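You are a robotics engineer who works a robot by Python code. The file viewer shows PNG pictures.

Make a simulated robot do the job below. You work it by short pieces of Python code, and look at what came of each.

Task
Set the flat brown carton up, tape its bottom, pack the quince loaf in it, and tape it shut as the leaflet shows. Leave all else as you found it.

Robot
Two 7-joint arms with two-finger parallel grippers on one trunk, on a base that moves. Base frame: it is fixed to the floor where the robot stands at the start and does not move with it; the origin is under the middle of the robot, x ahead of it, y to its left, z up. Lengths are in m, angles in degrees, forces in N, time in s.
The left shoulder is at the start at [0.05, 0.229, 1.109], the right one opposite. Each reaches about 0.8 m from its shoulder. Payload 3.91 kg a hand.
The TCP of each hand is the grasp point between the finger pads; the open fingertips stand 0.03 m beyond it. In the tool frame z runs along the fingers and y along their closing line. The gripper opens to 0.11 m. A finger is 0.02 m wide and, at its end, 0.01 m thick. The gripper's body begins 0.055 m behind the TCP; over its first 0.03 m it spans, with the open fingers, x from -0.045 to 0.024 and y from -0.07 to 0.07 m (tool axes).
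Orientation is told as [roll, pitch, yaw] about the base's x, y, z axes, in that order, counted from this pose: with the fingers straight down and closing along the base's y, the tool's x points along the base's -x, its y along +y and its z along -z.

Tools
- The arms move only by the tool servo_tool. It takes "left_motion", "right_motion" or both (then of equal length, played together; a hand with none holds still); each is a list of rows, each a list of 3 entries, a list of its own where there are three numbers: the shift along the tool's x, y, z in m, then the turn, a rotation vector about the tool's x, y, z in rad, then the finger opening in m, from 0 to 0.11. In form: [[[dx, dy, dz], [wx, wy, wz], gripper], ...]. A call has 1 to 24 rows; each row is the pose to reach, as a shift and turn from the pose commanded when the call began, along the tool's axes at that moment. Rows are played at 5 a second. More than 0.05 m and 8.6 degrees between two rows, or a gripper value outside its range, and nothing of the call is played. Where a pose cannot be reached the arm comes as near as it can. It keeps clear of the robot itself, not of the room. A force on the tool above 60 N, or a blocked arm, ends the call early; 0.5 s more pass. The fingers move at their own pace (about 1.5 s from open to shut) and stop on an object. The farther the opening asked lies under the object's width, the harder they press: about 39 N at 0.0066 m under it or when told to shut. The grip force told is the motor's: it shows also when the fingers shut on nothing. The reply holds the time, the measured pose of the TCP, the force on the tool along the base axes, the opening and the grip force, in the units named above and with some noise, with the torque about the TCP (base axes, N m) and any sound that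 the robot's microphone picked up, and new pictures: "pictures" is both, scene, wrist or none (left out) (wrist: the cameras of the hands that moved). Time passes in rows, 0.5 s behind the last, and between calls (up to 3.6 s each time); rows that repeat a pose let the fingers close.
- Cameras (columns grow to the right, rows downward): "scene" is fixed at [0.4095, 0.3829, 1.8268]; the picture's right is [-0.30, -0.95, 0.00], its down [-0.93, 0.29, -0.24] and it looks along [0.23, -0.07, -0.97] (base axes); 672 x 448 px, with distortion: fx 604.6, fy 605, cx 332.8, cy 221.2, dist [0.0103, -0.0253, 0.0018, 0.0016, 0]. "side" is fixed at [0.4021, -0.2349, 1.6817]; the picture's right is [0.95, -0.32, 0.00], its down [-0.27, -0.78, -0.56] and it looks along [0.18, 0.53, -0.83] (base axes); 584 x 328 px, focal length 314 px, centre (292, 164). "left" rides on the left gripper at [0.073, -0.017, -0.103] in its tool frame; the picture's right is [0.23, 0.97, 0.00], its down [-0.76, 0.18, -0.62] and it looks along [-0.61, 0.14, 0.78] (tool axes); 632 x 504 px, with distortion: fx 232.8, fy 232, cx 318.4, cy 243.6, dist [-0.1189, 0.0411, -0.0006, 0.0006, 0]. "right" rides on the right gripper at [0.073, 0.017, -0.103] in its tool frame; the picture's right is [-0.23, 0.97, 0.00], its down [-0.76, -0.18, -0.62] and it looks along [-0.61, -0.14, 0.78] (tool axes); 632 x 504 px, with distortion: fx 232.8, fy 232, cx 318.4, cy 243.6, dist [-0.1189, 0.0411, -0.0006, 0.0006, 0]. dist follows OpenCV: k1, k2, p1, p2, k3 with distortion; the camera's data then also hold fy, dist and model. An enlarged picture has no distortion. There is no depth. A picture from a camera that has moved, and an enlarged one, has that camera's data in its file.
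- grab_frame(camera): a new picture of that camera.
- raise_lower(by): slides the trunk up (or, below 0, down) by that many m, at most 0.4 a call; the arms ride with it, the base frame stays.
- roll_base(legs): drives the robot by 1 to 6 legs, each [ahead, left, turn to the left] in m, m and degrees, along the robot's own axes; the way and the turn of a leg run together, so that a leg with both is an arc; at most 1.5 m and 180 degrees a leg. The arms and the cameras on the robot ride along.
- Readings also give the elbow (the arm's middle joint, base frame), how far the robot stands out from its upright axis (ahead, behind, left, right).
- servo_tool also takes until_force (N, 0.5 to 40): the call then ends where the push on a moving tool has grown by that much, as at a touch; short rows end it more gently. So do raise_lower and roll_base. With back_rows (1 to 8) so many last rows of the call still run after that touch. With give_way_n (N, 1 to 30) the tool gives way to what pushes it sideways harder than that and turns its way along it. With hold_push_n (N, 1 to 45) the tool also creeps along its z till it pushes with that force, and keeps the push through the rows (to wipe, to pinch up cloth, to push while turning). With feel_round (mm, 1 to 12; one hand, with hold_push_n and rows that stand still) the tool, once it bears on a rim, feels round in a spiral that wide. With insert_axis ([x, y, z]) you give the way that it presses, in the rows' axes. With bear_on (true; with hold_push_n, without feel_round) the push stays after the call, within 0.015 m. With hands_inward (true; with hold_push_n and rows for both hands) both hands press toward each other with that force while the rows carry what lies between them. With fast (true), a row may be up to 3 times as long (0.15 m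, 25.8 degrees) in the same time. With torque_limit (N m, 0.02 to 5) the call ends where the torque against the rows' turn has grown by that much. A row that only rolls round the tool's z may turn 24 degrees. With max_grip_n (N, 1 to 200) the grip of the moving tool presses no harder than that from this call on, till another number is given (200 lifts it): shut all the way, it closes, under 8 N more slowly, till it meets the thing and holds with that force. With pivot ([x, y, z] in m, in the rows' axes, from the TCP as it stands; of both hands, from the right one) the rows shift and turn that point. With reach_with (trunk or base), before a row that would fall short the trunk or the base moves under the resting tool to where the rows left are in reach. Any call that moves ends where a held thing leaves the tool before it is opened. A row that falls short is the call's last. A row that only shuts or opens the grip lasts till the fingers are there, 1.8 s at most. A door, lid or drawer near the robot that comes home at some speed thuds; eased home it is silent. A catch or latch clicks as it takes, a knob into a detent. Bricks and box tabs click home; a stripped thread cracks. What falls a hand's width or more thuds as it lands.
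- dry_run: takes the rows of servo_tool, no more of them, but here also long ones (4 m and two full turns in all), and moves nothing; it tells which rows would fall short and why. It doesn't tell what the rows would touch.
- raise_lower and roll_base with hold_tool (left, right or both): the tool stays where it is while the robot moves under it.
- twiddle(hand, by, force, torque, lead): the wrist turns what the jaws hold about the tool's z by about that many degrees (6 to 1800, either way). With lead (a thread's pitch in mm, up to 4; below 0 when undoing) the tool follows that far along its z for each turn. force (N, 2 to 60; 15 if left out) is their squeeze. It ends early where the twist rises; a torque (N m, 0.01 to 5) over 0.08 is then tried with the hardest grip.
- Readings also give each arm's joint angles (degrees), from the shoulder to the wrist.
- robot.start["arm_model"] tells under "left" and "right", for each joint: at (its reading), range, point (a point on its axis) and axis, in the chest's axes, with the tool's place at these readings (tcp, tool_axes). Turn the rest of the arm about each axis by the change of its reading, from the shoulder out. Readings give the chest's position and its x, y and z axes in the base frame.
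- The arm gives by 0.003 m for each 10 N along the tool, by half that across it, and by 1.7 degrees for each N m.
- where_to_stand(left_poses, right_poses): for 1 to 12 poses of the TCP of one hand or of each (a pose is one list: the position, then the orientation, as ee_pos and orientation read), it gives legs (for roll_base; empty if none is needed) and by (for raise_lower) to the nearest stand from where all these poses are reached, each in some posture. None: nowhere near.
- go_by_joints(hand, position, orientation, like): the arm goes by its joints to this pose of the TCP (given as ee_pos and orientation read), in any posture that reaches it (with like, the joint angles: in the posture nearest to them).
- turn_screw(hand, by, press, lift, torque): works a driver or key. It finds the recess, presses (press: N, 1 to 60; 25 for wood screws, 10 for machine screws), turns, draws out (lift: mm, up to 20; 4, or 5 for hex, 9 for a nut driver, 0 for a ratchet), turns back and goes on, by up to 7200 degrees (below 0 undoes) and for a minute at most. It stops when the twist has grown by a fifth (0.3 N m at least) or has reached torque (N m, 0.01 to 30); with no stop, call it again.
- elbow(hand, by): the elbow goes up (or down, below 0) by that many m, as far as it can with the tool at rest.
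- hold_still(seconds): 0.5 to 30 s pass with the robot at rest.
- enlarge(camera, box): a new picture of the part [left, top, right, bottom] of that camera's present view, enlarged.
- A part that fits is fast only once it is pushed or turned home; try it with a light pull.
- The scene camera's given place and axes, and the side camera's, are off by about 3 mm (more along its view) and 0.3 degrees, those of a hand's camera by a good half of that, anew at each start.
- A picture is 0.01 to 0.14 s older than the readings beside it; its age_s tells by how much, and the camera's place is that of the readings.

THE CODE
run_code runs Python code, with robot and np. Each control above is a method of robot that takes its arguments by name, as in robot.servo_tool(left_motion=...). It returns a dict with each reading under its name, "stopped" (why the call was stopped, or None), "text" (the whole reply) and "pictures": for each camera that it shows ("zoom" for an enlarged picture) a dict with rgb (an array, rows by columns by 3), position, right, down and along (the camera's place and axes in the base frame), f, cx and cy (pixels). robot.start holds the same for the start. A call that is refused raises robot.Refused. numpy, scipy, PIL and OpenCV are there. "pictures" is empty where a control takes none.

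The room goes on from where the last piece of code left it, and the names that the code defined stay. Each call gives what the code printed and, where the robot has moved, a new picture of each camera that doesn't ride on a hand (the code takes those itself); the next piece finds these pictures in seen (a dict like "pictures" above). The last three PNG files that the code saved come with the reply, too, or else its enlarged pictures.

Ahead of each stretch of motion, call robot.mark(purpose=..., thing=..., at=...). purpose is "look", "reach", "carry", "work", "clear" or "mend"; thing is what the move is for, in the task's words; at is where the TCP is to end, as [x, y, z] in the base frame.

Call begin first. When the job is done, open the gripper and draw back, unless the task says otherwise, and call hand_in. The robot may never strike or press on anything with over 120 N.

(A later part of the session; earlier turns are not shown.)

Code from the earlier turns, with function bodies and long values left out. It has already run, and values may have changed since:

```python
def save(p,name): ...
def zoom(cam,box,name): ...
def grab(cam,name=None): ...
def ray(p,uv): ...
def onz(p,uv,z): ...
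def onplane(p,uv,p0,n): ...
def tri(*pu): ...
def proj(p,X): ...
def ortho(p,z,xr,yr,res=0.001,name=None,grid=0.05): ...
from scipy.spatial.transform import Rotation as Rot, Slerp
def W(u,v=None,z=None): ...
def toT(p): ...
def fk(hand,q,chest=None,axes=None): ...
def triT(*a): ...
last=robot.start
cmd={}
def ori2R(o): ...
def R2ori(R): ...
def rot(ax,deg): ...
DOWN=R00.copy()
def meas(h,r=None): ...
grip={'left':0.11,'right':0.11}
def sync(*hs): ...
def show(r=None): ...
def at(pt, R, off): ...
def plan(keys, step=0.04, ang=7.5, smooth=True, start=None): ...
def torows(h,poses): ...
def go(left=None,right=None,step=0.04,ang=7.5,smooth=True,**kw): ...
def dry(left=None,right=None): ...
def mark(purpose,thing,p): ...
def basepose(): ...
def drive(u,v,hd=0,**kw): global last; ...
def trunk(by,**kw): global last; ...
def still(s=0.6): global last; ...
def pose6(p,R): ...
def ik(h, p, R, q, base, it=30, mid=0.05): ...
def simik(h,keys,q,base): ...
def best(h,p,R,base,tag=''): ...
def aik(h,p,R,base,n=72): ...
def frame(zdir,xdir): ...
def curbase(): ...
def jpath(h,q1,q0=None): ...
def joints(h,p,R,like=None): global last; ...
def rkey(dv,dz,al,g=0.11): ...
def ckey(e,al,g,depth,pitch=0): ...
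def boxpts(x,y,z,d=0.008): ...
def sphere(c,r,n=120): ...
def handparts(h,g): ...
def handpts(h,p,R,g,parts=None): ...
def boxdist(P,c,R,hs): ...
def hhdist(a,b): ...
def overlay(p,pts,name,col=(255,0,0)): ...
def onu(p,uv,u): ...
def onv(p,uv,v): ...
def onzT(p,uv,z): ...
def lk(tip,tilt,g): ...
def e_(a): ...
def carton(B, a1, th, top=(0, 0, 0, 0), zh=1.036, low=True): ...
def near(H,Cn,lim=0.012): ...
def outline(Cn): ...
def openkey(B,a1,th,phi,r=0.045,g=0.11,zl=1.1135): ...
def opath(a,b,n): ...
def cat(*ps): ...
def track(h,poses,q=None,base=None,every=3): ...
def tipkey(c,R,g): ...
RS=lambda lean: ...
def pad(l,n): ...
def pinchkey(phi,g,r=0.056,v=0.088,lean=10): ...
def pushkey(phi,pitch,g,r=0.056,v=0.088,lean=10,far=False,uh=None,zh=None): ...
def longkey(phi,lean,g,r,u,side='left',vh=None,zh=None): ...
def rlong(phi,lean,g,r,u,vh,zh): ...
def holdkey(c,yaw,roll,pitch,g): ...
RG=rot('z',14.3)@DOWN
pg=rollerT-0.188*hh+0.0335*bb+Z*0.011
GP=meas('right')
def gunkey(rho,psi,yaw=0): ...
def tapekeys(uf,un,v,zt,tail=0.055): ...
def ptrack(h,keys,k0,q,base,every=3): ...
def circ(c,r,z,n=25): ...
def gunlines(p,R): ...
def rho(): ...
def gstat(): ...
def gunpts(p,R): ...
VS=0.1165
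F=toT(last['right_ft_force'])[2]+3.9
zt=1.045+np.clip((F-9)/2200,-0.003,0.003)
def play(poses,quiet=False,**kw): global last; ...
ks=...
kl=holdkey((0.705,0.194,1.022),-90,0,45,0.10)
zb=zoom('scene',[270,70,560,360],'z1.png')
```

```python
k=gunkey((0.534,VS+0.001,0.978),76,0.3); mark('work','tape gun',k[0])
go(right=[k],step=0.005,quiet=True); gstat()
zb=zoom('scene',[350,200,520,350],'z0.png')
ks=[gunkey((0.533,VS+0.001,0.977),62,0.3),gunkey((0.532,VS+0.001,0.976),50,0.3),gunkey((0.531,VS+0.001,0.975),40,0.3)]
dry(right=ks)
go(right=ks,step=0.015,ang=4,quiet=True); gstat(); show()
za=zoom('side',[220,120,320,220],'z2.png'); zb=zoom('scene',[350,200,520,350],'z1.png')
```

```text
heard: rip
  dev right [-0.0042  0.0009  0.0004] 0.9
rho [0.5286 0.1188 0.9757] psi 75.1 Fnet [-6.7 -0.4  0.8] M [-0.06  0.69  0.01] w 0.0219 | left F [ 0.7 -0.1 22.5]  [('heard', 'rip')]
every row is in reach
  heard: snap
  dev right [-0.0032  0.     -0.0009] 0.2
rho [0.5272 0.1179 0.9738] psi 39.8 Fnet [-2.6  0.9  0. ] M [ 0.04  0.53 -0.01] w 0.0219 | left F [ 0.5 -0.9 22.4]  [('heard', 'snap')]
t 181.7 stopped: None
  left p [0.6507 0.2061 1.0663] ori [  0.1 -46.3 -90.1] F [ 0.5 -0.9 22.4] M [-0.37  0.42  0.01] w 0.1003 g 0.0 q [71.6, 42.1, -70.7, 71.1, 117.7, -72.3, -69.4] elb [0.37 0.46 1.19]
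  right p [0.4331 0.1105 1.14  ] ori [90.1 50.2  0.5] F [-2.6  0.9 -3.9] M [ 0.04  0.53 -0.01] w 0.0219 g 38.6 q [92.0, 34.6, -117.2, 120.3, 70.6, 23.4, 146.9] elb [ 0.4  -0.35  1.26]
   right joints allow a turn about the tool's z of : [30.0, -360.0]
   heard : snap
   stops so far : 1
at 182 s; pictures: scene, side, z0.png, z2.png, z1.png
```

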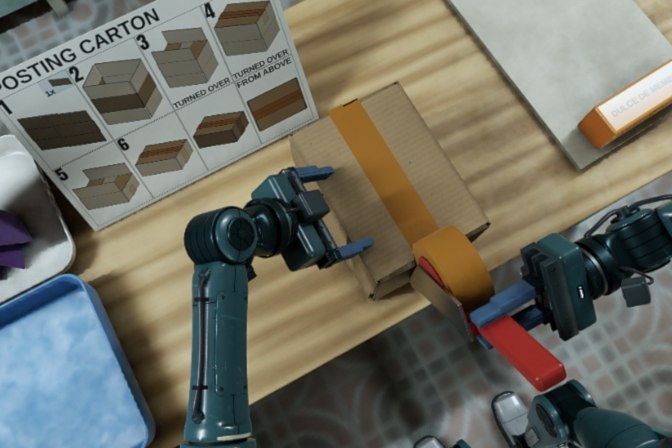

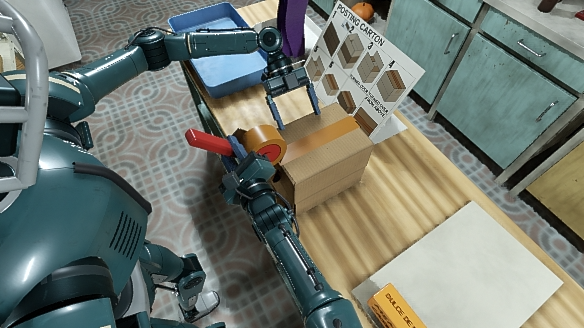

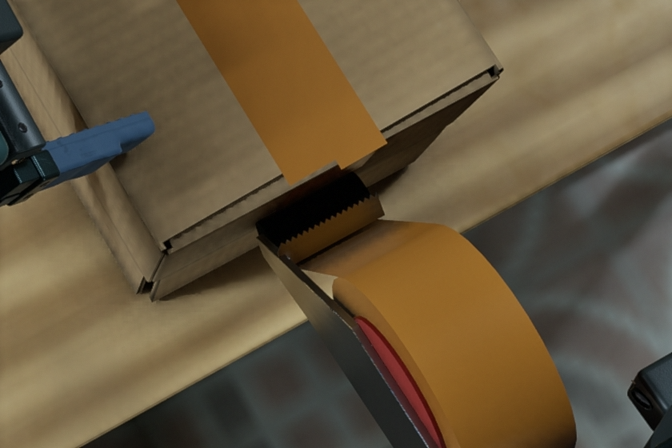

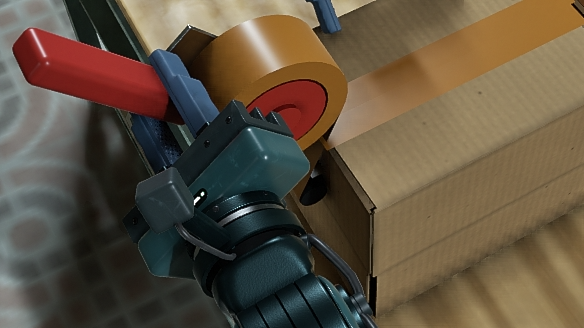

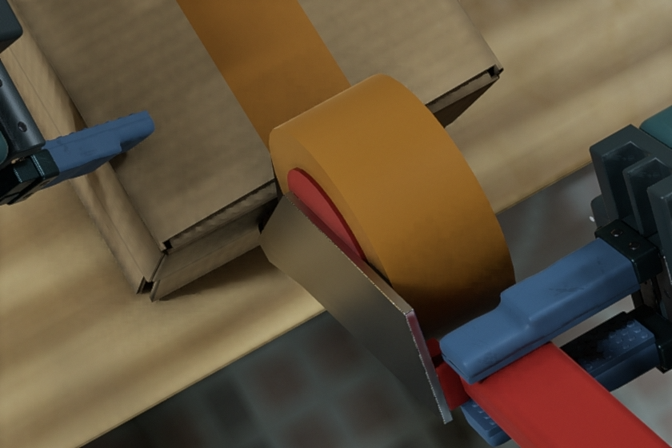

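```python
ks=[gunkey((0.505,VS,0.975),44),gunkey((0.49,0.07,0.985),38),gunkey((0.49,-0.03,1.0),22)]
dry(right=ks+[gunkey((0.60,-0.13,1.0),0)])
mark('clear','tape gun',ks[-1][0])
go(right=ks,step=[0.01,0.025,0.03]); gstat()
za=zoom('side',[230,95,390,230],'z2.png'); zb=zoom('scene',[350,200,520,350],'z1.png'); R_=grab('right','r.png')
```

```text
right hand would fall short: row 3, 4 (row 3: joint 3, 7 at its end (1 is at the shoulder); short by 0.044 m and 6.0 degrees; another posture of the arm reaches the last pose; with reach_with the robot looks for a place from which the rows are in reach)
['right hand out of reach, approached as far as the arm can: row 10 (row 10: joint 3, 7 at its end (1 is at the shoulder); short by 0.012 m and 1.0 degrees)']
  dev right [-0.0239  0.0379 -0.0124] 5.5
t 184.7 stopped: None
  left p [0.6508 0.2059 1.0663] ori [  0.1 -46.3 -90.1] F [-0.3  0.4 24. ] M [-0.37  0.36 -0.01] w 0.1003 g 0.2 q [71.8, 42.1, -70.7, 71.2, 117.7, -72.5, -69.2] elb [0.38 0.46 1.19]
  right p [0.4272 0.0014 1.1746] ori [90.4 62.5  0.3] F [ 0.2 -0.2 -4.1] M [-0.04  0.16 -0.01] w 0.0219 g 39.1 q [121.5, 45.6, -146.8, 128.6, 61.2, 42.1, 172.9] elb [ 0.34 -0.4   1.36]
   right hand out of reach, approached as far as the arm can : row 10 (row 10: joint 3, 7 at its end (1 is at the shoulder); short by 0.012 m and 1.0 degrees)
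   right joints allow a turn about the tool's z of : [0.0, -360.0]
   stops so far : 1
rho [0.4838 0.0084 0.9922] psi 27.5 Fnet [ 0.2 -0.2 -0.2] M [-0.04  0.16 -0.01] w 0.0219 | left F [-0.3  0.4 24. ]  []
at 185 s; pictures: scene, side, z2.png, z1.png, r.png
```

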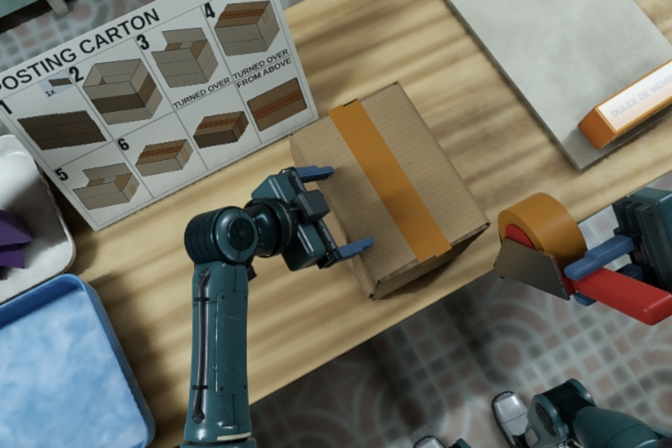

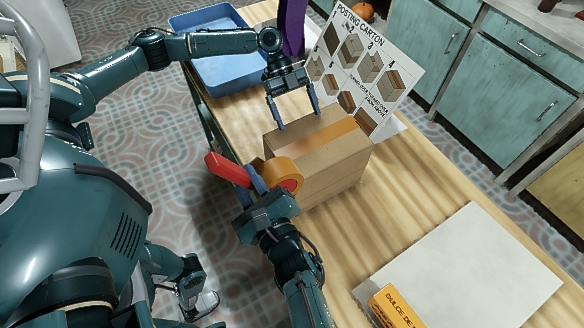

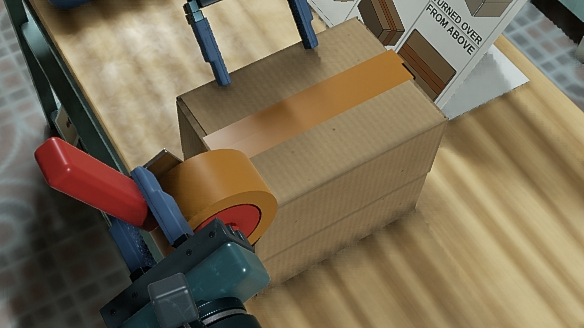

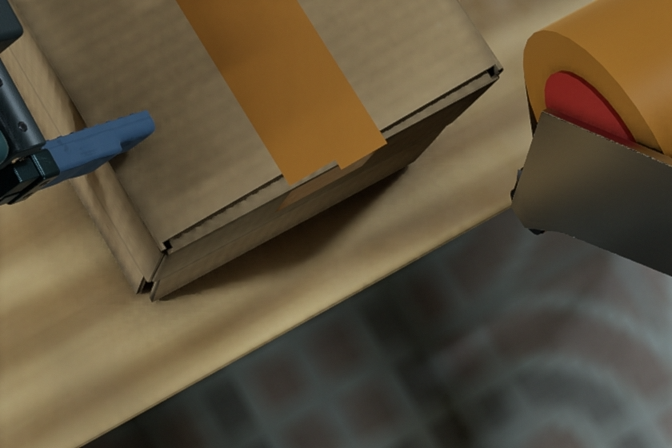

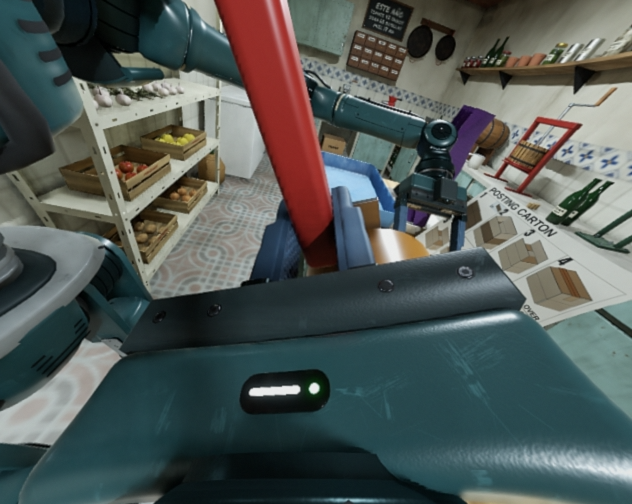

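```python
print('tail',onu(zb,(283,204),0.541),onu(zb,(355,168),0.541))
sync('right')
def okdry(**k): return dry(**k)['text'].startswith('every row')
kr=[((0.45,-0.07,1.15),rot('u',58)@DOWN@rot('z',52),0),((0.53,-0.19,1.10),rot('z',6)@rot('u',28)@DOWN@rot('z',25),0),((0.69,-0.325,1.0),RG,0)]
P_=plan({'right':kr},step=0.03,ang=6)
Cn=carton((0.541,0.202),0,90,(90,90,90,90),zh=1.036); Cn['loaf']=(np.array([0.615,-0.36,0.897]),np.eye(3),np.array([.035,.105,.038]))
print([near(gunpts(p,R),Cn,0.04) for p,R,g in P_['right']])
track('right',P_['right']); okdry(right=kr+[(kr[-1][0]+np.array([0,0,-0.05]),RG,0),(kr[-1][0],rot('z',-60)@RG,0)])
```

```text
tail [0.541  0.1287 0.967 ] [0.541  0.0857 0.9528]
[{('gun', 'TL'): 0.016, ('gun', 'TLf'): 0.0176, ('gun', 'BS'): 0.0184, ('gun', 'BSf'): 0.0208}, {('gun', 'TL'): 0.0379, ('gun', 'TLf'): 0.0392}, {}, {}, {}, {}, {}, {}, {}, {}, {}, {}, {}, {}, {}, {}, {}, {}, {}, {}, {}, {}]
0 [ 0.429 -0.009  1.171] [ 72.  64. -86. 129. 163. -25.  62.] m 1 jump 111 elb [ 0.29 -0.46  1.21]
3 [ 0.44  -0.044  1.159] [ 82.  67. -88. 127. 140. -36.  84.] m 17 jump 6 elb [ 0.27 -0.47  1.24]
6 [ 0.456 -0.084  1.145] [ 89.  68. -90. 123. 129. -49.  87.] m 21 jump 5 elb [ 0.27 -0.47  1.26]
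9 [ 0.482 -0.127  1.128] [ 94.  66. -93. 115. 126. -62.  74.] m 29 jump 4 elb [ 0.28 -0.47  1.27]
12 [ 0.517 -0.174  1.108] [ 95.  63. -95. 106. 119. -71.  60.] m 38 jump 5 elb [ 0.29 -0.46  1.27]
15 [ 0.561 -0.222  1.081] [ 94.  58. -96.  94. 111. -79.  43.] m 36 jump 6 elb [ 0.32 -0.45  1.27]
18 [ 0.619 -0.273  1.044] [ 90.  50. -96.  76. 102. -83.  23.] m 32 jump 7 elb [ 0.35 -0.42  1.26]
21 [ 0.69  -0.325  1.   ] [ 86.  37. -97.  49.  93. -81.  -3.] m 34 jump 11 elb [ 0.4  -0.36  1.24]
right hand would fall short: row 1, 2, 3, 4, 5 (row 1: joint 3, 7 at its end (1 is at the shoulder); short by 0.078 m and 33.0 degrees; another posture of the arm reaches the last pose; with reach_with the robot looks for a place from which the rows are in reach)
at 185 s; pictures: scene, side
```

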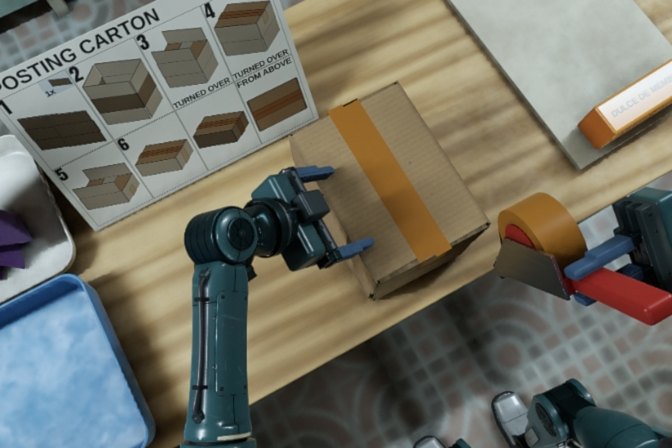

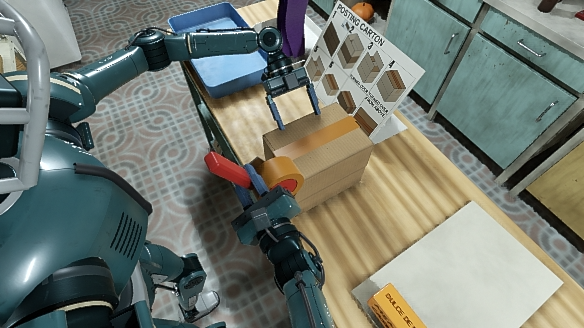

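```python
def jsim(h,p,R,like,ptsf,Cn):
    Q,m,E=aik(h,p,R,curbase(),180); q1=Q[((Q-like)**2).sum(1).argmin()]; print(q1.round(0))
    q0=np.array(last[h+'_joint angles']); b=curbase(); C=rot('z',b[2]); c=np.array([b[0],b[1],b[3]])
    for s in np.linspace(0,1,13):
        t,Rt,pts,_=fk(h,q0+(q1-q0)*s); t=C@t+c; Rt=C@Rt; H=ptsf(t,Rt); Pa=np.concatenate(list(H.values()))
        print(t.round(3),'min z',Pa[:,2].min().round(3),'min u',Pa[:,0].min().round(3),round(min(boxdist(Pa,*bx) for bx in Cn.values()),3))
    return q1
q1=jsim('right',(0.56,-0.24,1.09),rot('z',8)@rot('u',20)@DOWN@rot('z',18),[94,58,-96,94,111,-79,43],gunpts,Cn)
```

```text
[ 94.  60. -94.  94. 110. -81.  42.]
[0.427 0.    1.175] min z 0.981 min u 0.357 -0.001
[ 0.468 -0.001  1.161] min z 0.977 min u 0.386 0.019
[ 0.507 -0.01   1.147] min z 0.98 min u 0.402 0.04
[ 0.541 -0.024  1.134] min z 0.989 min u 0.417 0.058
[ 0.57  -0.044  1.122] min z 1.001 min u 0.432 0.066
[ 0.593 -0.067  1.111] min z 1.014 min u 0.445 0.079
[ 0.608 -0.093  1.101] min z 1.026 min u 0.458 0.068
[ 0.615 -0.12   1.092] min z 1.036 min u 0.471 0.078
[ 0.616 -0.147  1.085] min z 1.034 min u 0.483 0.1
[ 0.609 -0.173  1.08 ] min z 1.031 min u 0.492 0.107
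[ 0.597 -0.197  1.08 ] min z 1.031 min u 0.487 0.1
[ 0.58  -0.219  1.083] min z 1.032 min u 0.471 0.099
[ 0.56 -0.24  1.09] min z 1.023 min u 0.449 0.098
at 185 s; pictures: none, as the robot has not moved
```

```python
mark('carry','tape gun',pg)
joints('right',(0.56,-0.24,1.09),rot('z',8)@rot('u',20)@DOWN@rot('z',18),q1)
za=zoom('side',[230,95,390,230],'z2.png')
RTL=lambda a: rot('v',a)@frame((0,-1,0),(0,0,-1)); RTR=lambda a: rot('v',a)@frame((0,1,0),(0,0,-1))
kl=[holdkey((0.705,0.205,1.055),-90,0,45,0.10),tipkey((0.66,0.245,1.02),rot('u',18)@RTL(20),0.07),tipkey((0.66,0.24,0.963),RTL(35),0.05)]
if not last['stopped'] and okdry(left=kl):
    mark('clear','flat brown carton',kl[-1][0])
    go(left=kl,step=0.02)
```

```text
Traceback (most recent call last):
  File "code87", line 2, in <module>
    joints('right',(0.56,-0.24,1.09),rot('z',8)@rot('u',20)@DOWN@rot('z',18),q1)
    ~~~~~~^^^^^^^^^^^^^^^^^^^^^^^^^^^^^^^^^^^^^^^^^^^^^^^^^^^^^^^^^^^^^^^^^^^^^^
  File "code17", line 5, in joints
    last=robot.go_by_joints(hand=h,position=a[:3],orientation=a[3:],**kw); cmd[h]=(np.array(p,float),R)
Refused: it found no way there; nothing moved
at 185 s; pictures: scene, side
```

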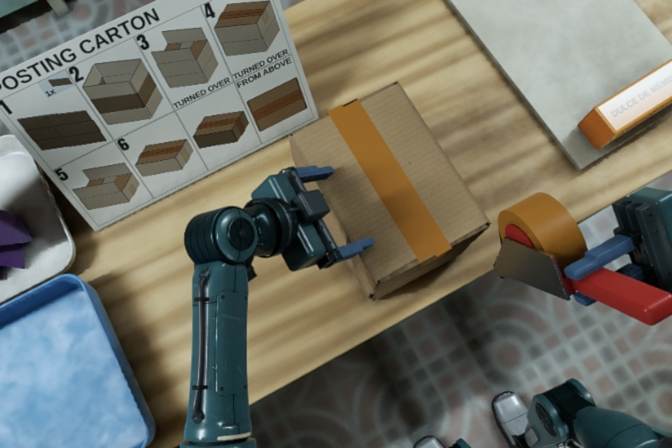

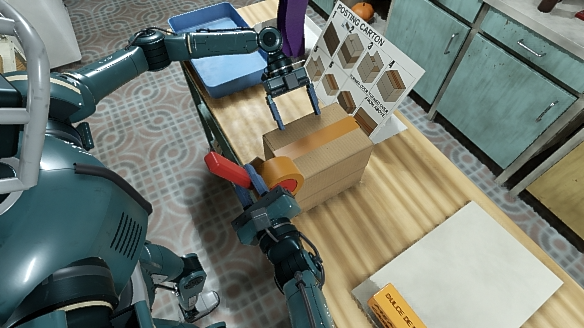

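```python
def jrows(h,q1,n,g):
    q0=np.array(last[h+'_joint angles']); b=curbase(); C=rot('z',b[2]); c=np.array([b[0],b[1],b[3]]); out=[]
    for s in np.linspace(0,1,n+1)[1:]:
        t,Rt,pts,_=fk(h,q0+(q1-q0)*s); out.append((C@t+c,Rot.from_matrix(C@Rt).as_matrix(),g))
    return out
ks=jrows('right',q1,20,0)
print([round(np.degrees(Rot.from_matrix(a[1].T@b[1]).magnitude()),1) for a,b in zip(ks[:-1],ks[1:])])
okdry(right=ks+[((0.69,-0.325,1.0),RG,0),((0.69,-0.325,1.0),rot('z',-60)@RG,0)])
```

```text
[np.float64(8.2), np.float64(7.8), np.float64(7.5), np.float64(7.1), np.float64(6.8), np.float64(6.5), np.float64(6.2), np.float64(5.9), np.float64(5.6), np.float64(5.5), np.float64(5.3), np.float64(5.2), np.float64(5.2), np.float64(5.3), np.float64(5.4), np.float64(5.6), np.float64(5.8), np.float64(6.0), np.float64(6.3)]
every row is in reach
at 185 s; pictures: scene, side
```

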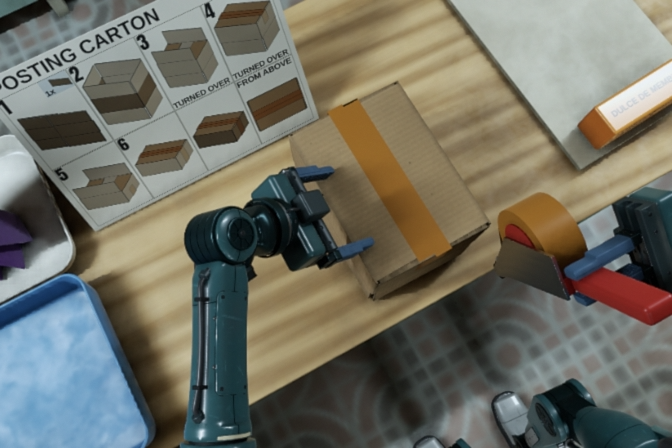

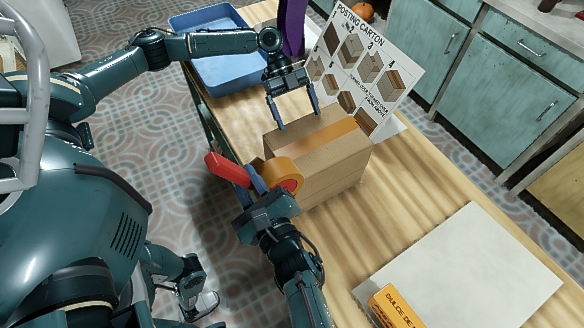

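```python
RTL=lambda a: rot('v',a)@frame((0,-1,0),(0,0,-1)); RTR=lambda a: rot('v',a)@frame((0,1,0),(0,0,-1))
kl=[holdkey((0.705,0.20,1.055),-90,0,45,0.10),tipkey((0.66,0.245,1.03),rot('u',20)@RTL(18),0.07),tipkey((0.66,0.24,0.965),RTL(35),0.05)]
PL=plan({'left':kl},step=0.015)['left']; ks=jrows('right',q1,23,0)
print(len(PL),[near(handpts('left',*k),Cn,0.005) for k in PL][3:],min(np.concatenate(list(handpts('left',*k).values()))[:,2].min() for k in PL))
P_={'left':[(cmd['left'][0],cmd['left'][1],0.10)]*(23-len(PL))+PL,'right':ks}
if okdry(**P_):
    mark('carry','tape gun',pg)
    play(P_)
    za=zoom('side',[230,95,390,230],'z2.png'); R_=grab('right','r.png')
```

```text
14 [{}, {}, {}, {}, {}, {}, {}, {}, {}, {}, {}] 0.8887604033192431
left hand would fall short: row 22, 23 (row 22: the arm is stretched; short by 0.005 m and 1.0 degrees; the last pose is in reach with the trunk moved by -0.05 m; with reach_with the robot looks for a place from which the rows are in reach)
at 185 s; pictures: scene, side
```

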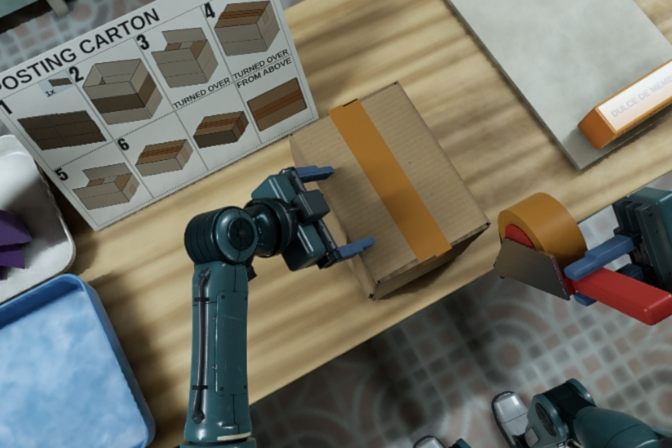

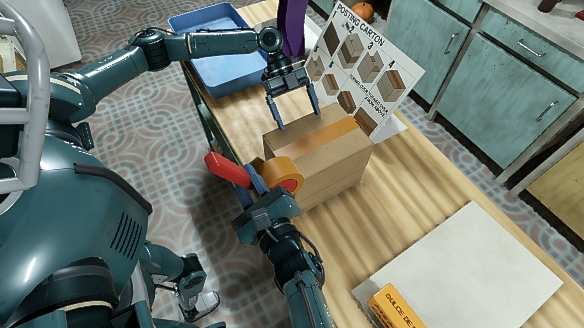

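```python
PL=plan({'left':kl[:2]},step=0.015)['left']
P_={'left':[(cmd['left'][0],cmd['left'][1],0.10)]*(23-len(PL))+PL,'right':ks}
if okdry(**P_):
    mark('carry','tape gun',pg)
    play(P_)
    za=zoom('side',[230,95,390,230],'z2.png'); R_=grab('right','r.png')
```

```text
every row is in reach
  dev left [ 0.0028 -0.002  -0.0006] 0.2
t 190.6 stopped: None
  left p [0.6628 0.2712 1.0397] ori [-40.4 -63.2 -46.5] F [-0.1  0.4 -0.7] M [ 0.02 -0.01  0.02] w 0.0696 g 0.1 q [61.8, 40.4, -62.3, 48.6, 139.2, -83.1, -77.6] elb [0.36 0.46 1.15]
  right p [ 0.5602 -0.2404  1.0906] ori [18.6  6.1 -9.2] F [-0.5 -0.2 -3.9] M [-0.04  0.27  0.  ] w 0.0219 g 38.9 q [113.6, 58.1, -120.6, 95.0, 120.3, -71.6, 37.7] elb [ 0.31 -0.44  1.32]
   left joints allow a turn about the tool's z of : [100.0, -260.0]
   right joints allow a turn about the tool's z of : [140.0, -210.0]
   stops so far : 1
at 191 s; pictures: scene, side, z2.png, r.png
```

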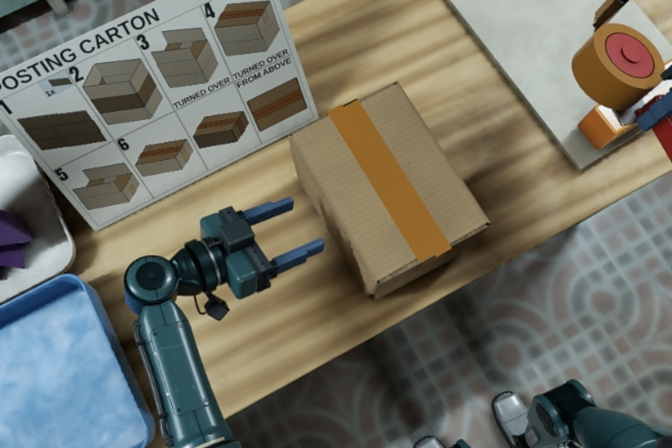

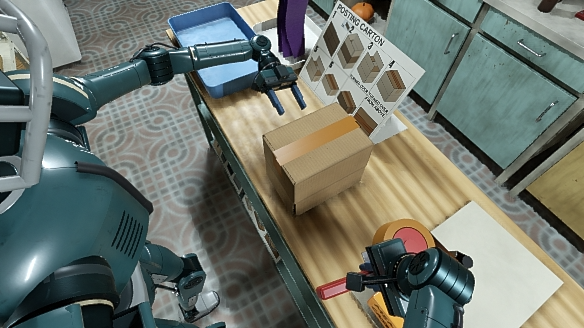

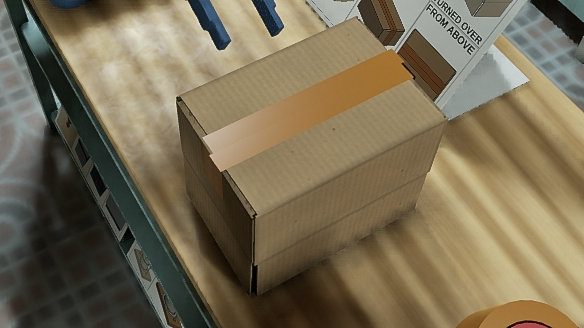

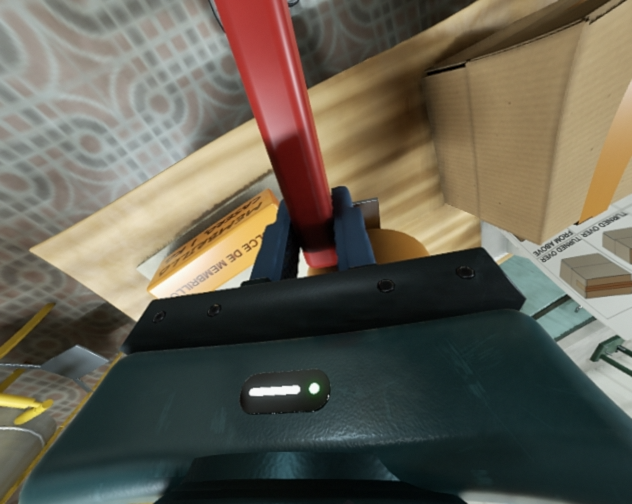

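```python
mark('carry','tape gun',pg)
drive(0.20,-0.02,0,hold_tool='left'); sync()
kr=[(GP[0]+[-0.002,0,0.115],RG,0)]
if not last['stopped'] and okdry(right=kr):
    go(right=kr,step=0.025,quiet=True)
    trunk(-0.09); show()
    go(right=[(GP[0]+[0,0,-0.003],RG,0)],step=0.004,until_force=5)
    R_=grab('right','r.png')
```

```text
base [ 0.1952 -0.0142  0.2   ]
every row is in reach
  dev right [-0.0033  0.002   0.0009] 0.3
t 198.1 stopped: None
  left p [0.663  0.2707 0.949 ] ori [-40.6 -63.1 -46.2] F [ 0.1 -0.1 -0.9] M [ 0.02 -0.01  0.02] w 0.0696 g 0.1 q [48.3, 63.1, -58.4, 76.5, 145.9, -77.3, -78.6] elb [0.37 0.48 1.07]
  right p [ 0.8    -0.4023  0.9267] ori [-0.1  0.1 14. ] F [-0.3  0.4 -4.1] M [-0.16  0.27  0.  ] w 0.0219 g 38.8 q [96.1, 35.2, -120.8, 45.1, 113.2, -74.9, -8.6] elb [ 0.51 -0.41  1.19]
   stops so far : 1
t 200.7 stopped: stopped in row 8 (right hand): the force on the tool changed by as much as was asked; the commanded pose now lies on the row's line, as far along as the tool got
  left p [0.6627 0.2705 0.9483] ori [-40.7 -63.2 -46.3] F [0.1 0.1 0.2] M [-0.   -0.02  0.01] w 0.0696 g 0.0 q [48.2, 63.0, -58.5, 76.4, 145.9, -77.3, -78.6] elb [0.37 0.48 1.07]
  right p [ 0.8048 -0.4034  0.9009] ori [ 0.   0.  14.6] F [ 0.5  0.9 -1.9] M [-0.17  0.23 -0.02] w 0.0219 g 39.1 q [91.9, 33.5, -119.2, 40.8, 113.2, -73.2, -11.2] elb [ 0.52 -0.4   1.17]
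   right joints allow a turn about the tool's z of : [190.0, -160.0]
   stops so far : 1
   stopped in row 8 (right hand) : the force on the tool changed by as much as was asked; the commanded pose now lies on the row's line, as far along as the tool got
at 201 s; pictures: scene, side, r.png
```

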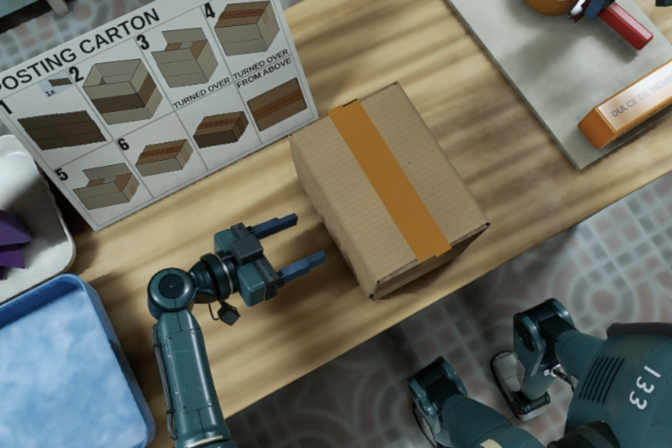

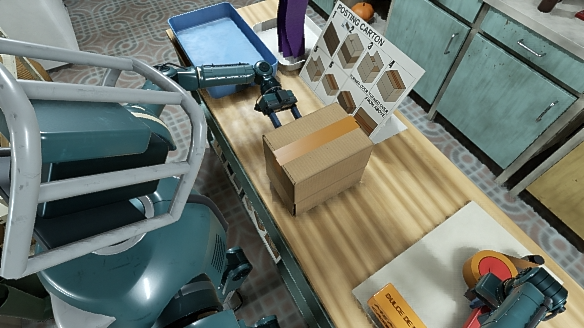

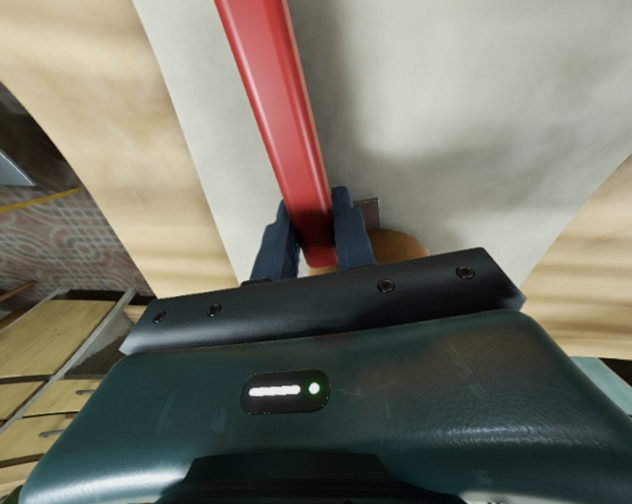

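```python
zb=zoom('scene',[270,70,560,360],'z1.png')
cs=[onzT(zb,uv,1.034) for uv in ((143,102),(308,17),(454,240),(276,335))]; print(cs)
Cc=np.mean(cs,0); d=(cs[0]+cs[1]-cs[2]-cs[3])/2; yaw0=np.degrees(np.arctan2(d[1],d[0])); print(Cc,yaw0,np.linalg.norm(d),np.linalg.norm((cs[0]+cs[3]-cs[1]-cs[2])/2))
def turnkey(c,yaw,a,tilt,hw,g=0.09):
    out=[]
    for s,RT in((1,RTL),(-1,RTR)):
        Y=rot('z',yaw); R=Y@rot('u',s*tilt)@RT(a)
        tip=np.array(c,float)+Y@np.array([0,s*(hw+0.01*abs(np.sin(np.radians(tilt)))),0])
        out.append(tipkey(tip,R,g))
    return out
c0=np.array([Cc[0],Cc[1],0.975]); HW=0.087
pre=turnkey(c0,yaw0,0,15,HW+0.012)
kr=[(GP[0],RG,0.045),(GP[0]+[-0.005,0.003,0.07],RG,0.05),((0.71,-0.2,1.05),rot('u',30)@rot('z',55)@DOWN,0.07),(pre[1][0]+[0,-0.04,0.03],rot('u',-10)@pre[1][1],0.09),pre[1]]
TS_=[(c0,yaw0,0,15,HW-.004),((0.655,0.11,1.035),0,0,0,HW-.004),((0.645,0.095,1.035),0,90,0,HW-.004),((0.637,0.08,1.035),0,180,0,HW-.004),((0.635,0.075,0.96),0,180,18,HW-.004),((0.635,0.075,0.91),0,180,24,HW-.004)]
kt=[turnkey(*t) for t in TS_]
okdry(left=[pre[0]]*5+[k[0] for k in kt],right=kr+[k[1] for k in kt])
q=track('right',plan({'right':kr+[k[1] for k in kt]})['right'],every=5); q=track('left',plan({'left':[pre[0]]+[k[0] for k in kt]})['left'],every=5)
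```

```text
[array([0.7814, 0.2058, 1.034 ]), array([0.7843, 0.0325, 1.034 ]), array([0.5394, 0.0249, 1.034 ]), array([0.5397, 0.2022, 1.034 ])]
[0.6612 0.1164 1.034 ] 1.31709637103023 0.24333085418735295 0.1752931066787459
every row is in reach
0 [ 0.805 -0.404  0.901] [  92.   34. -120.   41.  114.  -73.  -11.] m 27 jump 1 elb [ 0.51 -0.4   1.17]
5 [ 0.767 -0.337  1.021] [ 107.   46. -114.   67.  117.  -78.  -15.] m 33 jump 8 elb [ 0.47 -0.45  1.23]
10 [ 0.701 -0.177  1.049] [ 106.   49. -106.   92.  128.  -63.  -27.] m 36 jump 6 elb [ 0.46 -0.47  1.22]
15 [ 0.666 -0.074  1.021] [  91.   48. -102.  100.  144.  -39.  -65.] m 20 jump 11 elb [ 0.47 -0.46  1.17]
20 [0.662 0.001 0.996] [ 70.  39. -88.  94. 159. -34. -92.] m 5 jump 5 elb [ 0.49 -0.42  1.08]
25 [ 0.651 -0.007  1.035] [ 62.  41. -78.  98. 164. -34. -74.] m 0 jump 7 elb [ 0.47 -0.43  1.06]
30 [ 0.648 -0.013  1.035] [ 60.  42. -75.  99. 161. -35. -34.] m 3 jump 10 elb [ 0.46 -0.44  1.05]
35 [ 0.644 -0.019  1.035] [ 60.  43. -75. 100. 161. -35.   3.] m 3 jump 7 elb [ 0.46 -0.44  1.06]
40 [ 0.641 -0.025  1.035] [ 59.  45. -75. 101. 161. -36.  40.] m 3 jump 7 elb [ 0.45 -0.45  1.06]
45 [ 0.638 -0.031  1.035] [ 59.  46. -75. 102. 162. -36.  78.] m 2 jump 7 elb [ 0.45 -0.45  1.06]
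50 [ 0.635 -0.04   0.946] [ 65.  46. -86. 101. 138. -34. 103.] m 26 jump 3 elb [ 0.46 -0.45  1.08]
51 [ 0.635 -0.039  0.922] [ 66.  45. -89.  99. 136. -33. 104.] m 28 jump 3 elb [ 0.46 -0.45  1.07]
0 [0.66  0.266 0.966] [ 48.  64. -57.  79. 147. -76. -83.] m 17 jump 4 elb [0.36 0.48 1.08]
5 [0.656 0.225 1.021] [ 46.  63. -54.  85. 158. -72. -94.] m 6 jump 5 elb [0.36 0.48 1.07]
10 [0.651 0.217 1.035] [ 45.  63. -53.  87. 163. -72. -66.] m 1 jump 8 elb [0.36 0.48 1.07]
15 [0.647 0.211 1.035] [ 43.  63. -51.  89. 162. -71. -28.] m 2 jump 8 elb [0.36 0.48 1.07]
20 [0.644 0.205 1.035] [ 42.  63. -50.  90. 162. -69.  10.] m 2 jump 8 elb [0.36 0.48 1.07]
25 [0.64  0.199 1.035] [ 41.  63. -49.  92. 161. -68.  48.] m 3 jump 8 elb [0.36 0.48 1.06]
30 [0.637 0.193 1.035] [ 40.  63. -49.  93. 161. -67.  86.] m 3 jump 8 elb [0.35 0.48 1.06]
35 [0.635 0.189 0.922] [ 37.  59. -50.  92. 132. -64.  94.] m 32 jump 4 elb [0.36 0.47 1.04]
at 201 s; pictures: scene, side, z1.png
```

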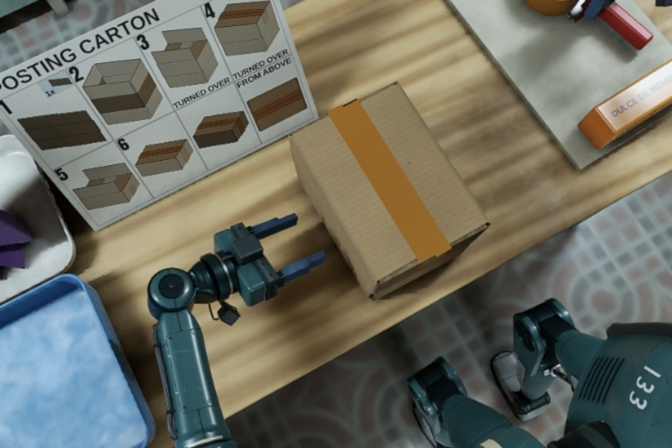

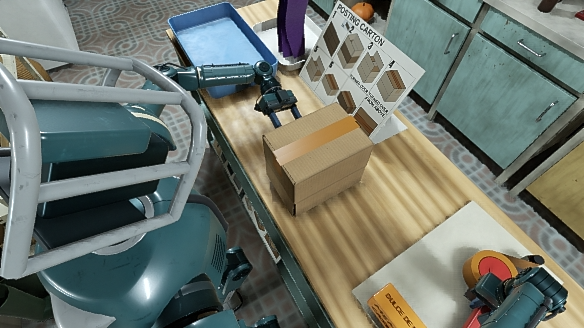

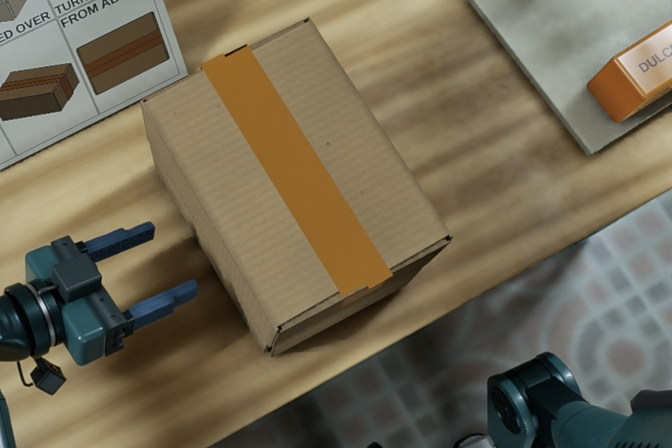

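```python
Cn=carton((0.541,0.201),1.3,90,(90,90,90,90),zh=1.036); Cn['loaf']=(np.array([0.615,-0.36,0.897]),np.eye(3),np.array([.035,.105,.038]))
sync(); 
P_=plan({'right':kr[1:],'left':[(cmd['left'][0],cmd['left'][1],0.07)]*2+[pre[0]]*2},start={'right':(cmd['right'][0],cmd['right'][1],0.045)},step=[0.02,0.04,0.04,0.02])
print([near(handpts('right',*k),Cn,0.02) for k in P_['right']])
mark('clear','tape gun',kr[1][0])
go(right=[(cmd['right'][0],cmd['right'][1],0.045)],quiet=True)
mark('reach','flat brown carton',pre[1][0])
play(P_,quiet=True); sync()
k=turnkey(c0,yaw0,0,15,HW-0.005)
go(left=[k[0]],right=[k[1]],step=0.003)
L=grab('left','l.png'); R_=grab('right','r.png')
```

```text
[{}, {}, {}, {}, {}, {}, {}, {}, {}, {}, {}, {}, {}, {}, {}, {}, {}, {}, {}, {}, {('f+', 'TL'): 0.0168, ('f-', 'TL'): 0.0167}]
  dev right [-0.0007 -0.0011  0.0022] 0.5
  dev left [0.0004 0.0078 0.0016] 0.4
  dev right [ 0.0001 -0.0065 -0.0018] 0.4
t 207.9 stopped: None
  left p [0.659  0.2377 0.9844] ori [  1.1 -75.  -89.4] F [ 0.8 13.9  1.3] M [-0.04  0.06 -0.13] w 0.0901 g 0.2 q [44.7, 63.5, -52.4, 84.4, 148.1, -71.9, -91.8] elb [0.36 0.48 1.07]
  right p [ 0.6639 -0.0037  0.981 ] ori [  1.4 -75.   90. ] F [ -0.5 -13.9   2.8] M [0.1  0.01 0.21] w 0.0905 g 0.3 q [64.4, 37.0, -79.8, 92.2, 141.1, -38.1, -77.8] elb [ 0.48 -0.42  1.06]
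   left joints allow a turn about the tool's z of : [90.0, -270.0]
   right joints allow a turn about the tool's z of : [260.0, -110.0]
   stops so far : 1
at 208 s; pictures: scene, side, l.png, r.png
```

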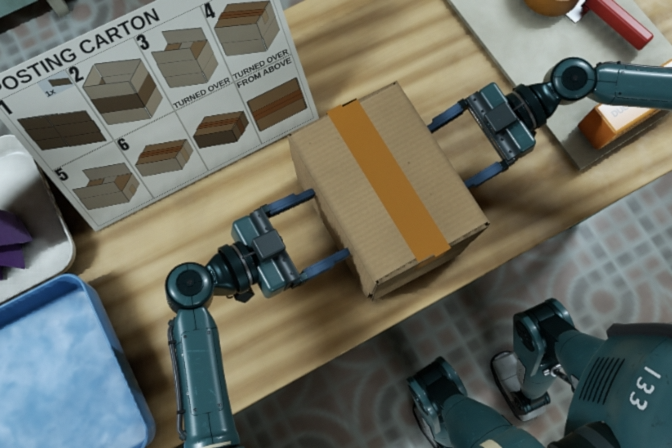

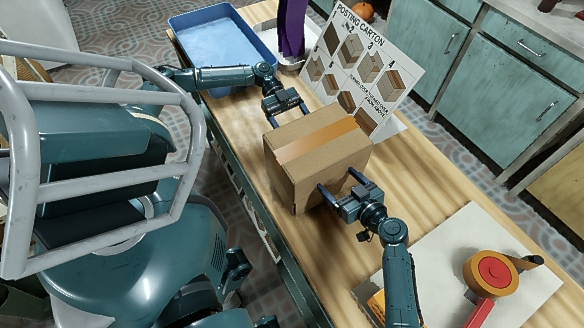

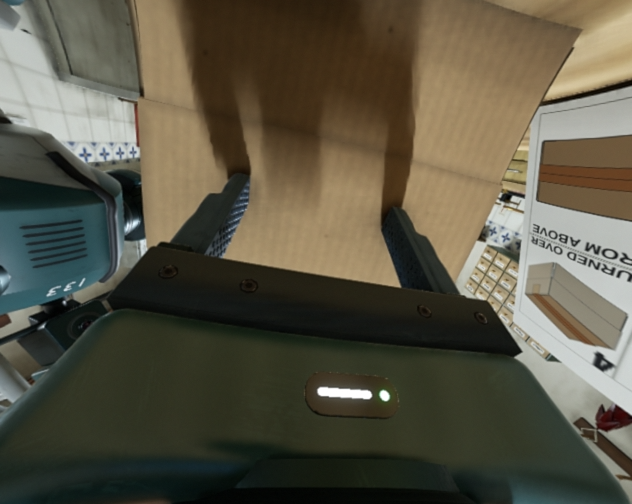

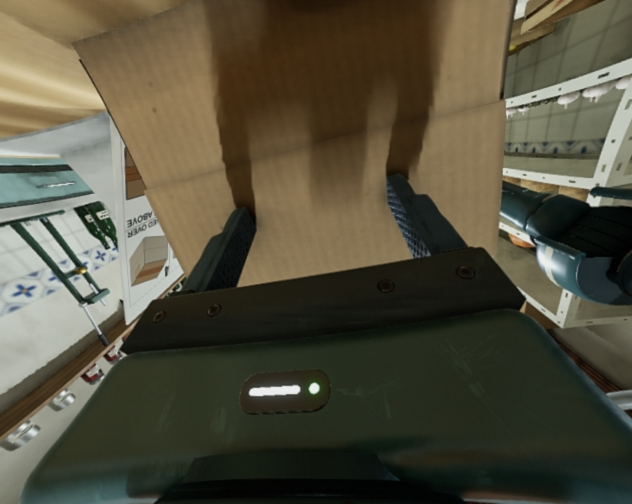

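```python
def tpath(a,b,n):
    out={'left':[],'right':[]}
    for s in np.linspace(0,1,n+1)[1:]:
        o=[np.array(x)*(1-s)+np.array(y)*s for x,y in zip(a,b)]
        kl,kr=turnkey(*o); out['left'].append(kl); out['right'].append(kr)
    return out
hw=HW-0.005
TS_=[(c0,yaw0,0,15,hw),((0.657,0.112,1.06),0.5,0,0,hw),((0.648,0.098,1.075),0,90,0,hw),((0.639,0.083,1.04),0,180,0,hw)]
P_=cat(tpath(TS_[0],TS_[1],7),tpath(TS_[1],TS_[2],13),tpath(TS_[2],TS_[3],13))
if okdry(left=P_['left'][2::3],right=P_['right'][2::3]):
    mark('carry','flat brown carton',turnkey((0.635,0.075,0.91),0,180,24,hw)[1][0])
    play(P_)
    L=grab('left','l.png'); za=zoom('side',[230,70,400,240],'z2.png'); zb=zoom('scene',[280,60,580,360],'z1.png')
```

```text
right hand would fall short: row 11 (row 11: joint 7 at its end (1 is at the shoulder); short by 0.002 m and 59.0 degrees; another posture of the arm reaches the last pose; with reach_with the robot looks for a place from which the rows are in reach)
at 208 s; pictures: scene, side
```

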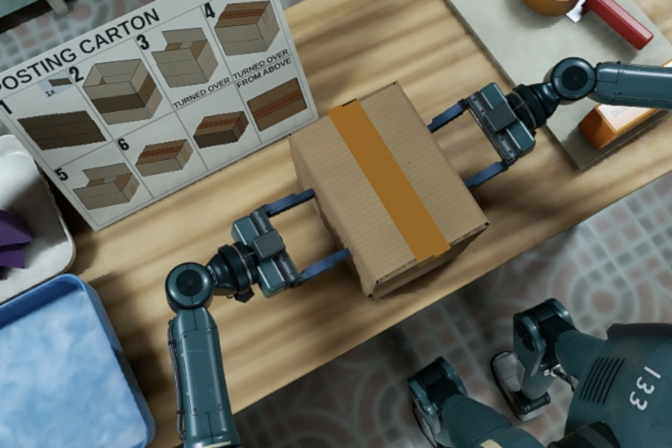

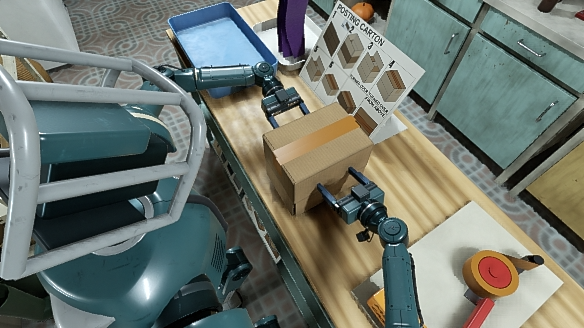

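```python
def torows(h,poses):
    p0,R0=cmd[h]; out=[]; prev=np.zeros(3)
    for p,R,g in poses:
        w=Rot.from_matrix(R0.T@R).as_rotvec(); a=np.linalg.norm(w)
        if a>2:
            w2=w*(1-2*np.pi/a)
            if np.linalg.norm(w2-prev)<np.linalg.norm(w-prev): w=w2
        prev=w; out.append([(R0.T@(p-p0)).tolist(),w.tolist(),float(np.clip(g,0,0.11))])
    return out
if okdry(left=P_['left'][2::3],right=P_['right'][2::3]):
    mark('carry','flat brown carton',turnkey((0.635,0.075,0.91),0,180,24,hw)[1][0])
    play(P_)
    L=grab('left','l.png'); za=zoom('side',[230,70,400,240],'z2.png'); zb=zoom('scene',[280,60,580,360],'z1.png')
```

```text
every row is in reach
  dev left [ 0.0012  0.0085 -0.001 ] 0.5
  dev right [ 0.0032 -0.0052 -0.0016] 0.4
t 215.6 stopped: None
  left p [0.6402 0.2035 1.039 ] ori [-14.   89.5  76.1] F [ 0.7 16.4 -1.3] M [ 0.2   0.12 -0.01] w 0.0903 g 1.0 q [27.9, 55.3, -26.4, 92.0, 147.4, -73.5, 96.9] elb [0.35 0.46 1.02]
  right p [ 0.6422 -0.0342  1.0384] ori [ -78.6   89.6 -168.6] F [ -0.7 -14.9   1.2] M [ 0.17 -0.12  0.19] w 0.0905 g 0.2 q [48.4, 41.7, -58.9, 101.1, 143.9, -41.1, 99.3] elb [ 0.43 -0.44  1.02]
   left joints allow a turn about the tool's z of : [290.0, -80.0]
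   right joints allow a turn about the tool's z of : [80.0, -290.0]
   stops so far : 1
at 216 s; pictures: scene, side, l.png, z2.png, z1.png
```

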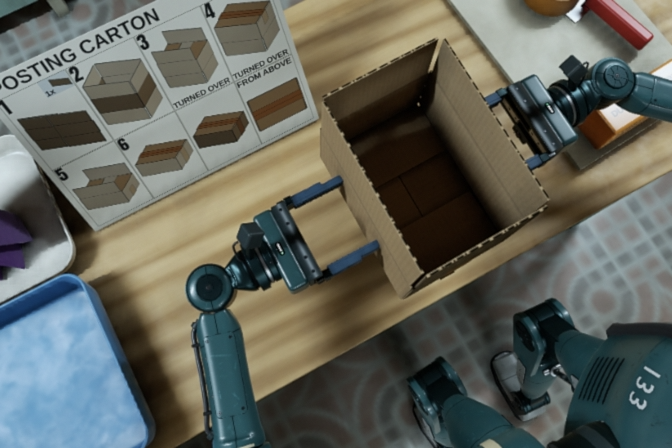

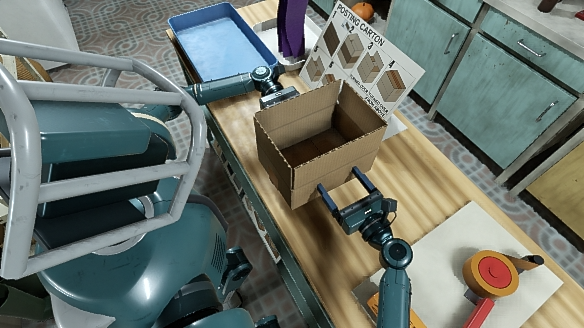

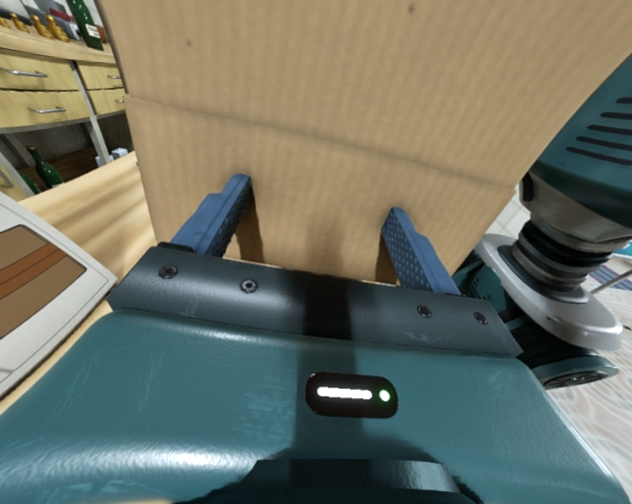

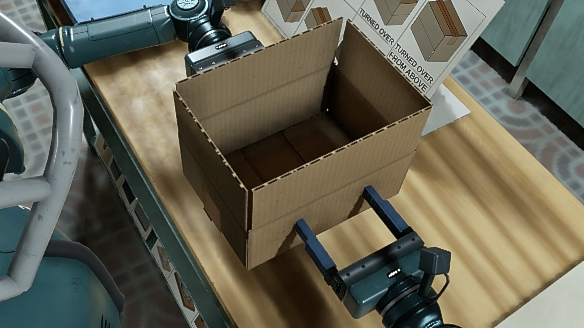

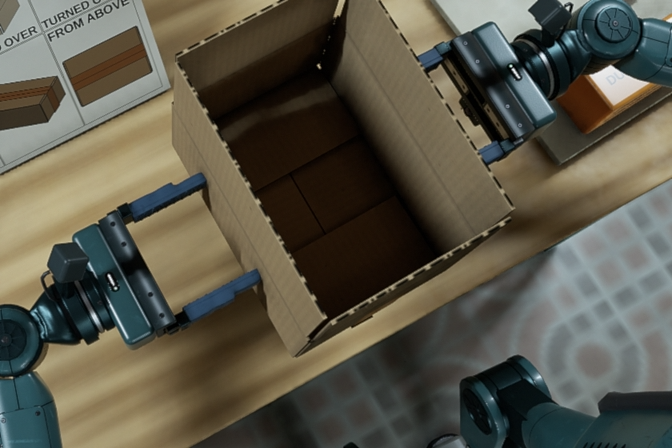

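```python
T4=((0.634,0.076,0.925),0,180,25,hw); T5=((0.634,0.075,0.909),0,180,27,hw)
P_=cat(tpath(TS_[3],T4,9),tpath(T4,T5,4))
if okdry(**P_):
    play(P_)
    T6=((0.634,0.075,0.912),0,180,27,HW+0.018)
    mark('clear','flat brown carton',turnkey(*T6)[1][0])
    play(tpath(T5,T6,4))
    za=zoom('side',[240,100,410,260],'z2.png'); zb=zoom('scene',[280,60,580,360],'z1.png')
```

```text
every row is in reach
  dev left [0.001  0.0075 0.0052] 0.6
  dev right [ 0.0015 -0.0053  0.0046] 0.2
t 218.5 stopped: None
  left p [0.635  0.1958 0.9278] ori [-1.1 63.4 89. ] F [-2.8 16.9  8.7] M [-0.2   0.12  0.02] w 0.0904 g 0.0 q [30.7, 56.9, -38.0, 93.3, 123.5, -69.3, 99.6] elb [0.35 0.46 1.03]
  right p [ 0.6355 -0.0435  0.9272] ori [ -0.2  63.1 -90.1] F [ -0.6 -13.5  11. ] M [0.25 0.1  0.16] w 0.0902 g 0.1 q [60.0, 43.6, -79.7, 99.4, 122.0, -38.7, 114.6] elb [ 0.45 -0.45  1.05]
   left joints allow a turn about the tool's z of : [280.0, -80.0]
   right joints allow a turn about the tool's z of : [80.0, -290.0]
   stops so far : 1
  dev right [ 0.0006  0.001  -0.0017] 0.5
t 219.8 stopped: None
  left p [0.6349 0.2121 0.9253] ori [-0.7 63.2 89.2] F [ 0.4  0.3 -0.1] M [-0.01  0.03  0.01] w 0.0905 g 0.0 q [29.9, 58.2, -37.0, 92.0, 125.0, -71.3, 97.5] elb [0.35 0.47 1.03]
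  right p [ 0.6346 -0.0603  0.9239] ori [ -0.6  62.6 -90.4] F [-0.1 -0.2 -0.6] M [ 0.05  0.   -0.01] w 0.0903 g 0.0 q [59.2, 46.1, -78.8, 100.2, 122.7, -40.1, 113.3] elb [ 0.44 -0.46  1.06]
   left joints allow a turn about the tool's z of : [280.0, -80.0]
   right joints allow a turn about the tool's z of : [80.0, -290.0]
   stops so far : 1
at 220 s; pictures: scene, side, z2.png, z1.png
```

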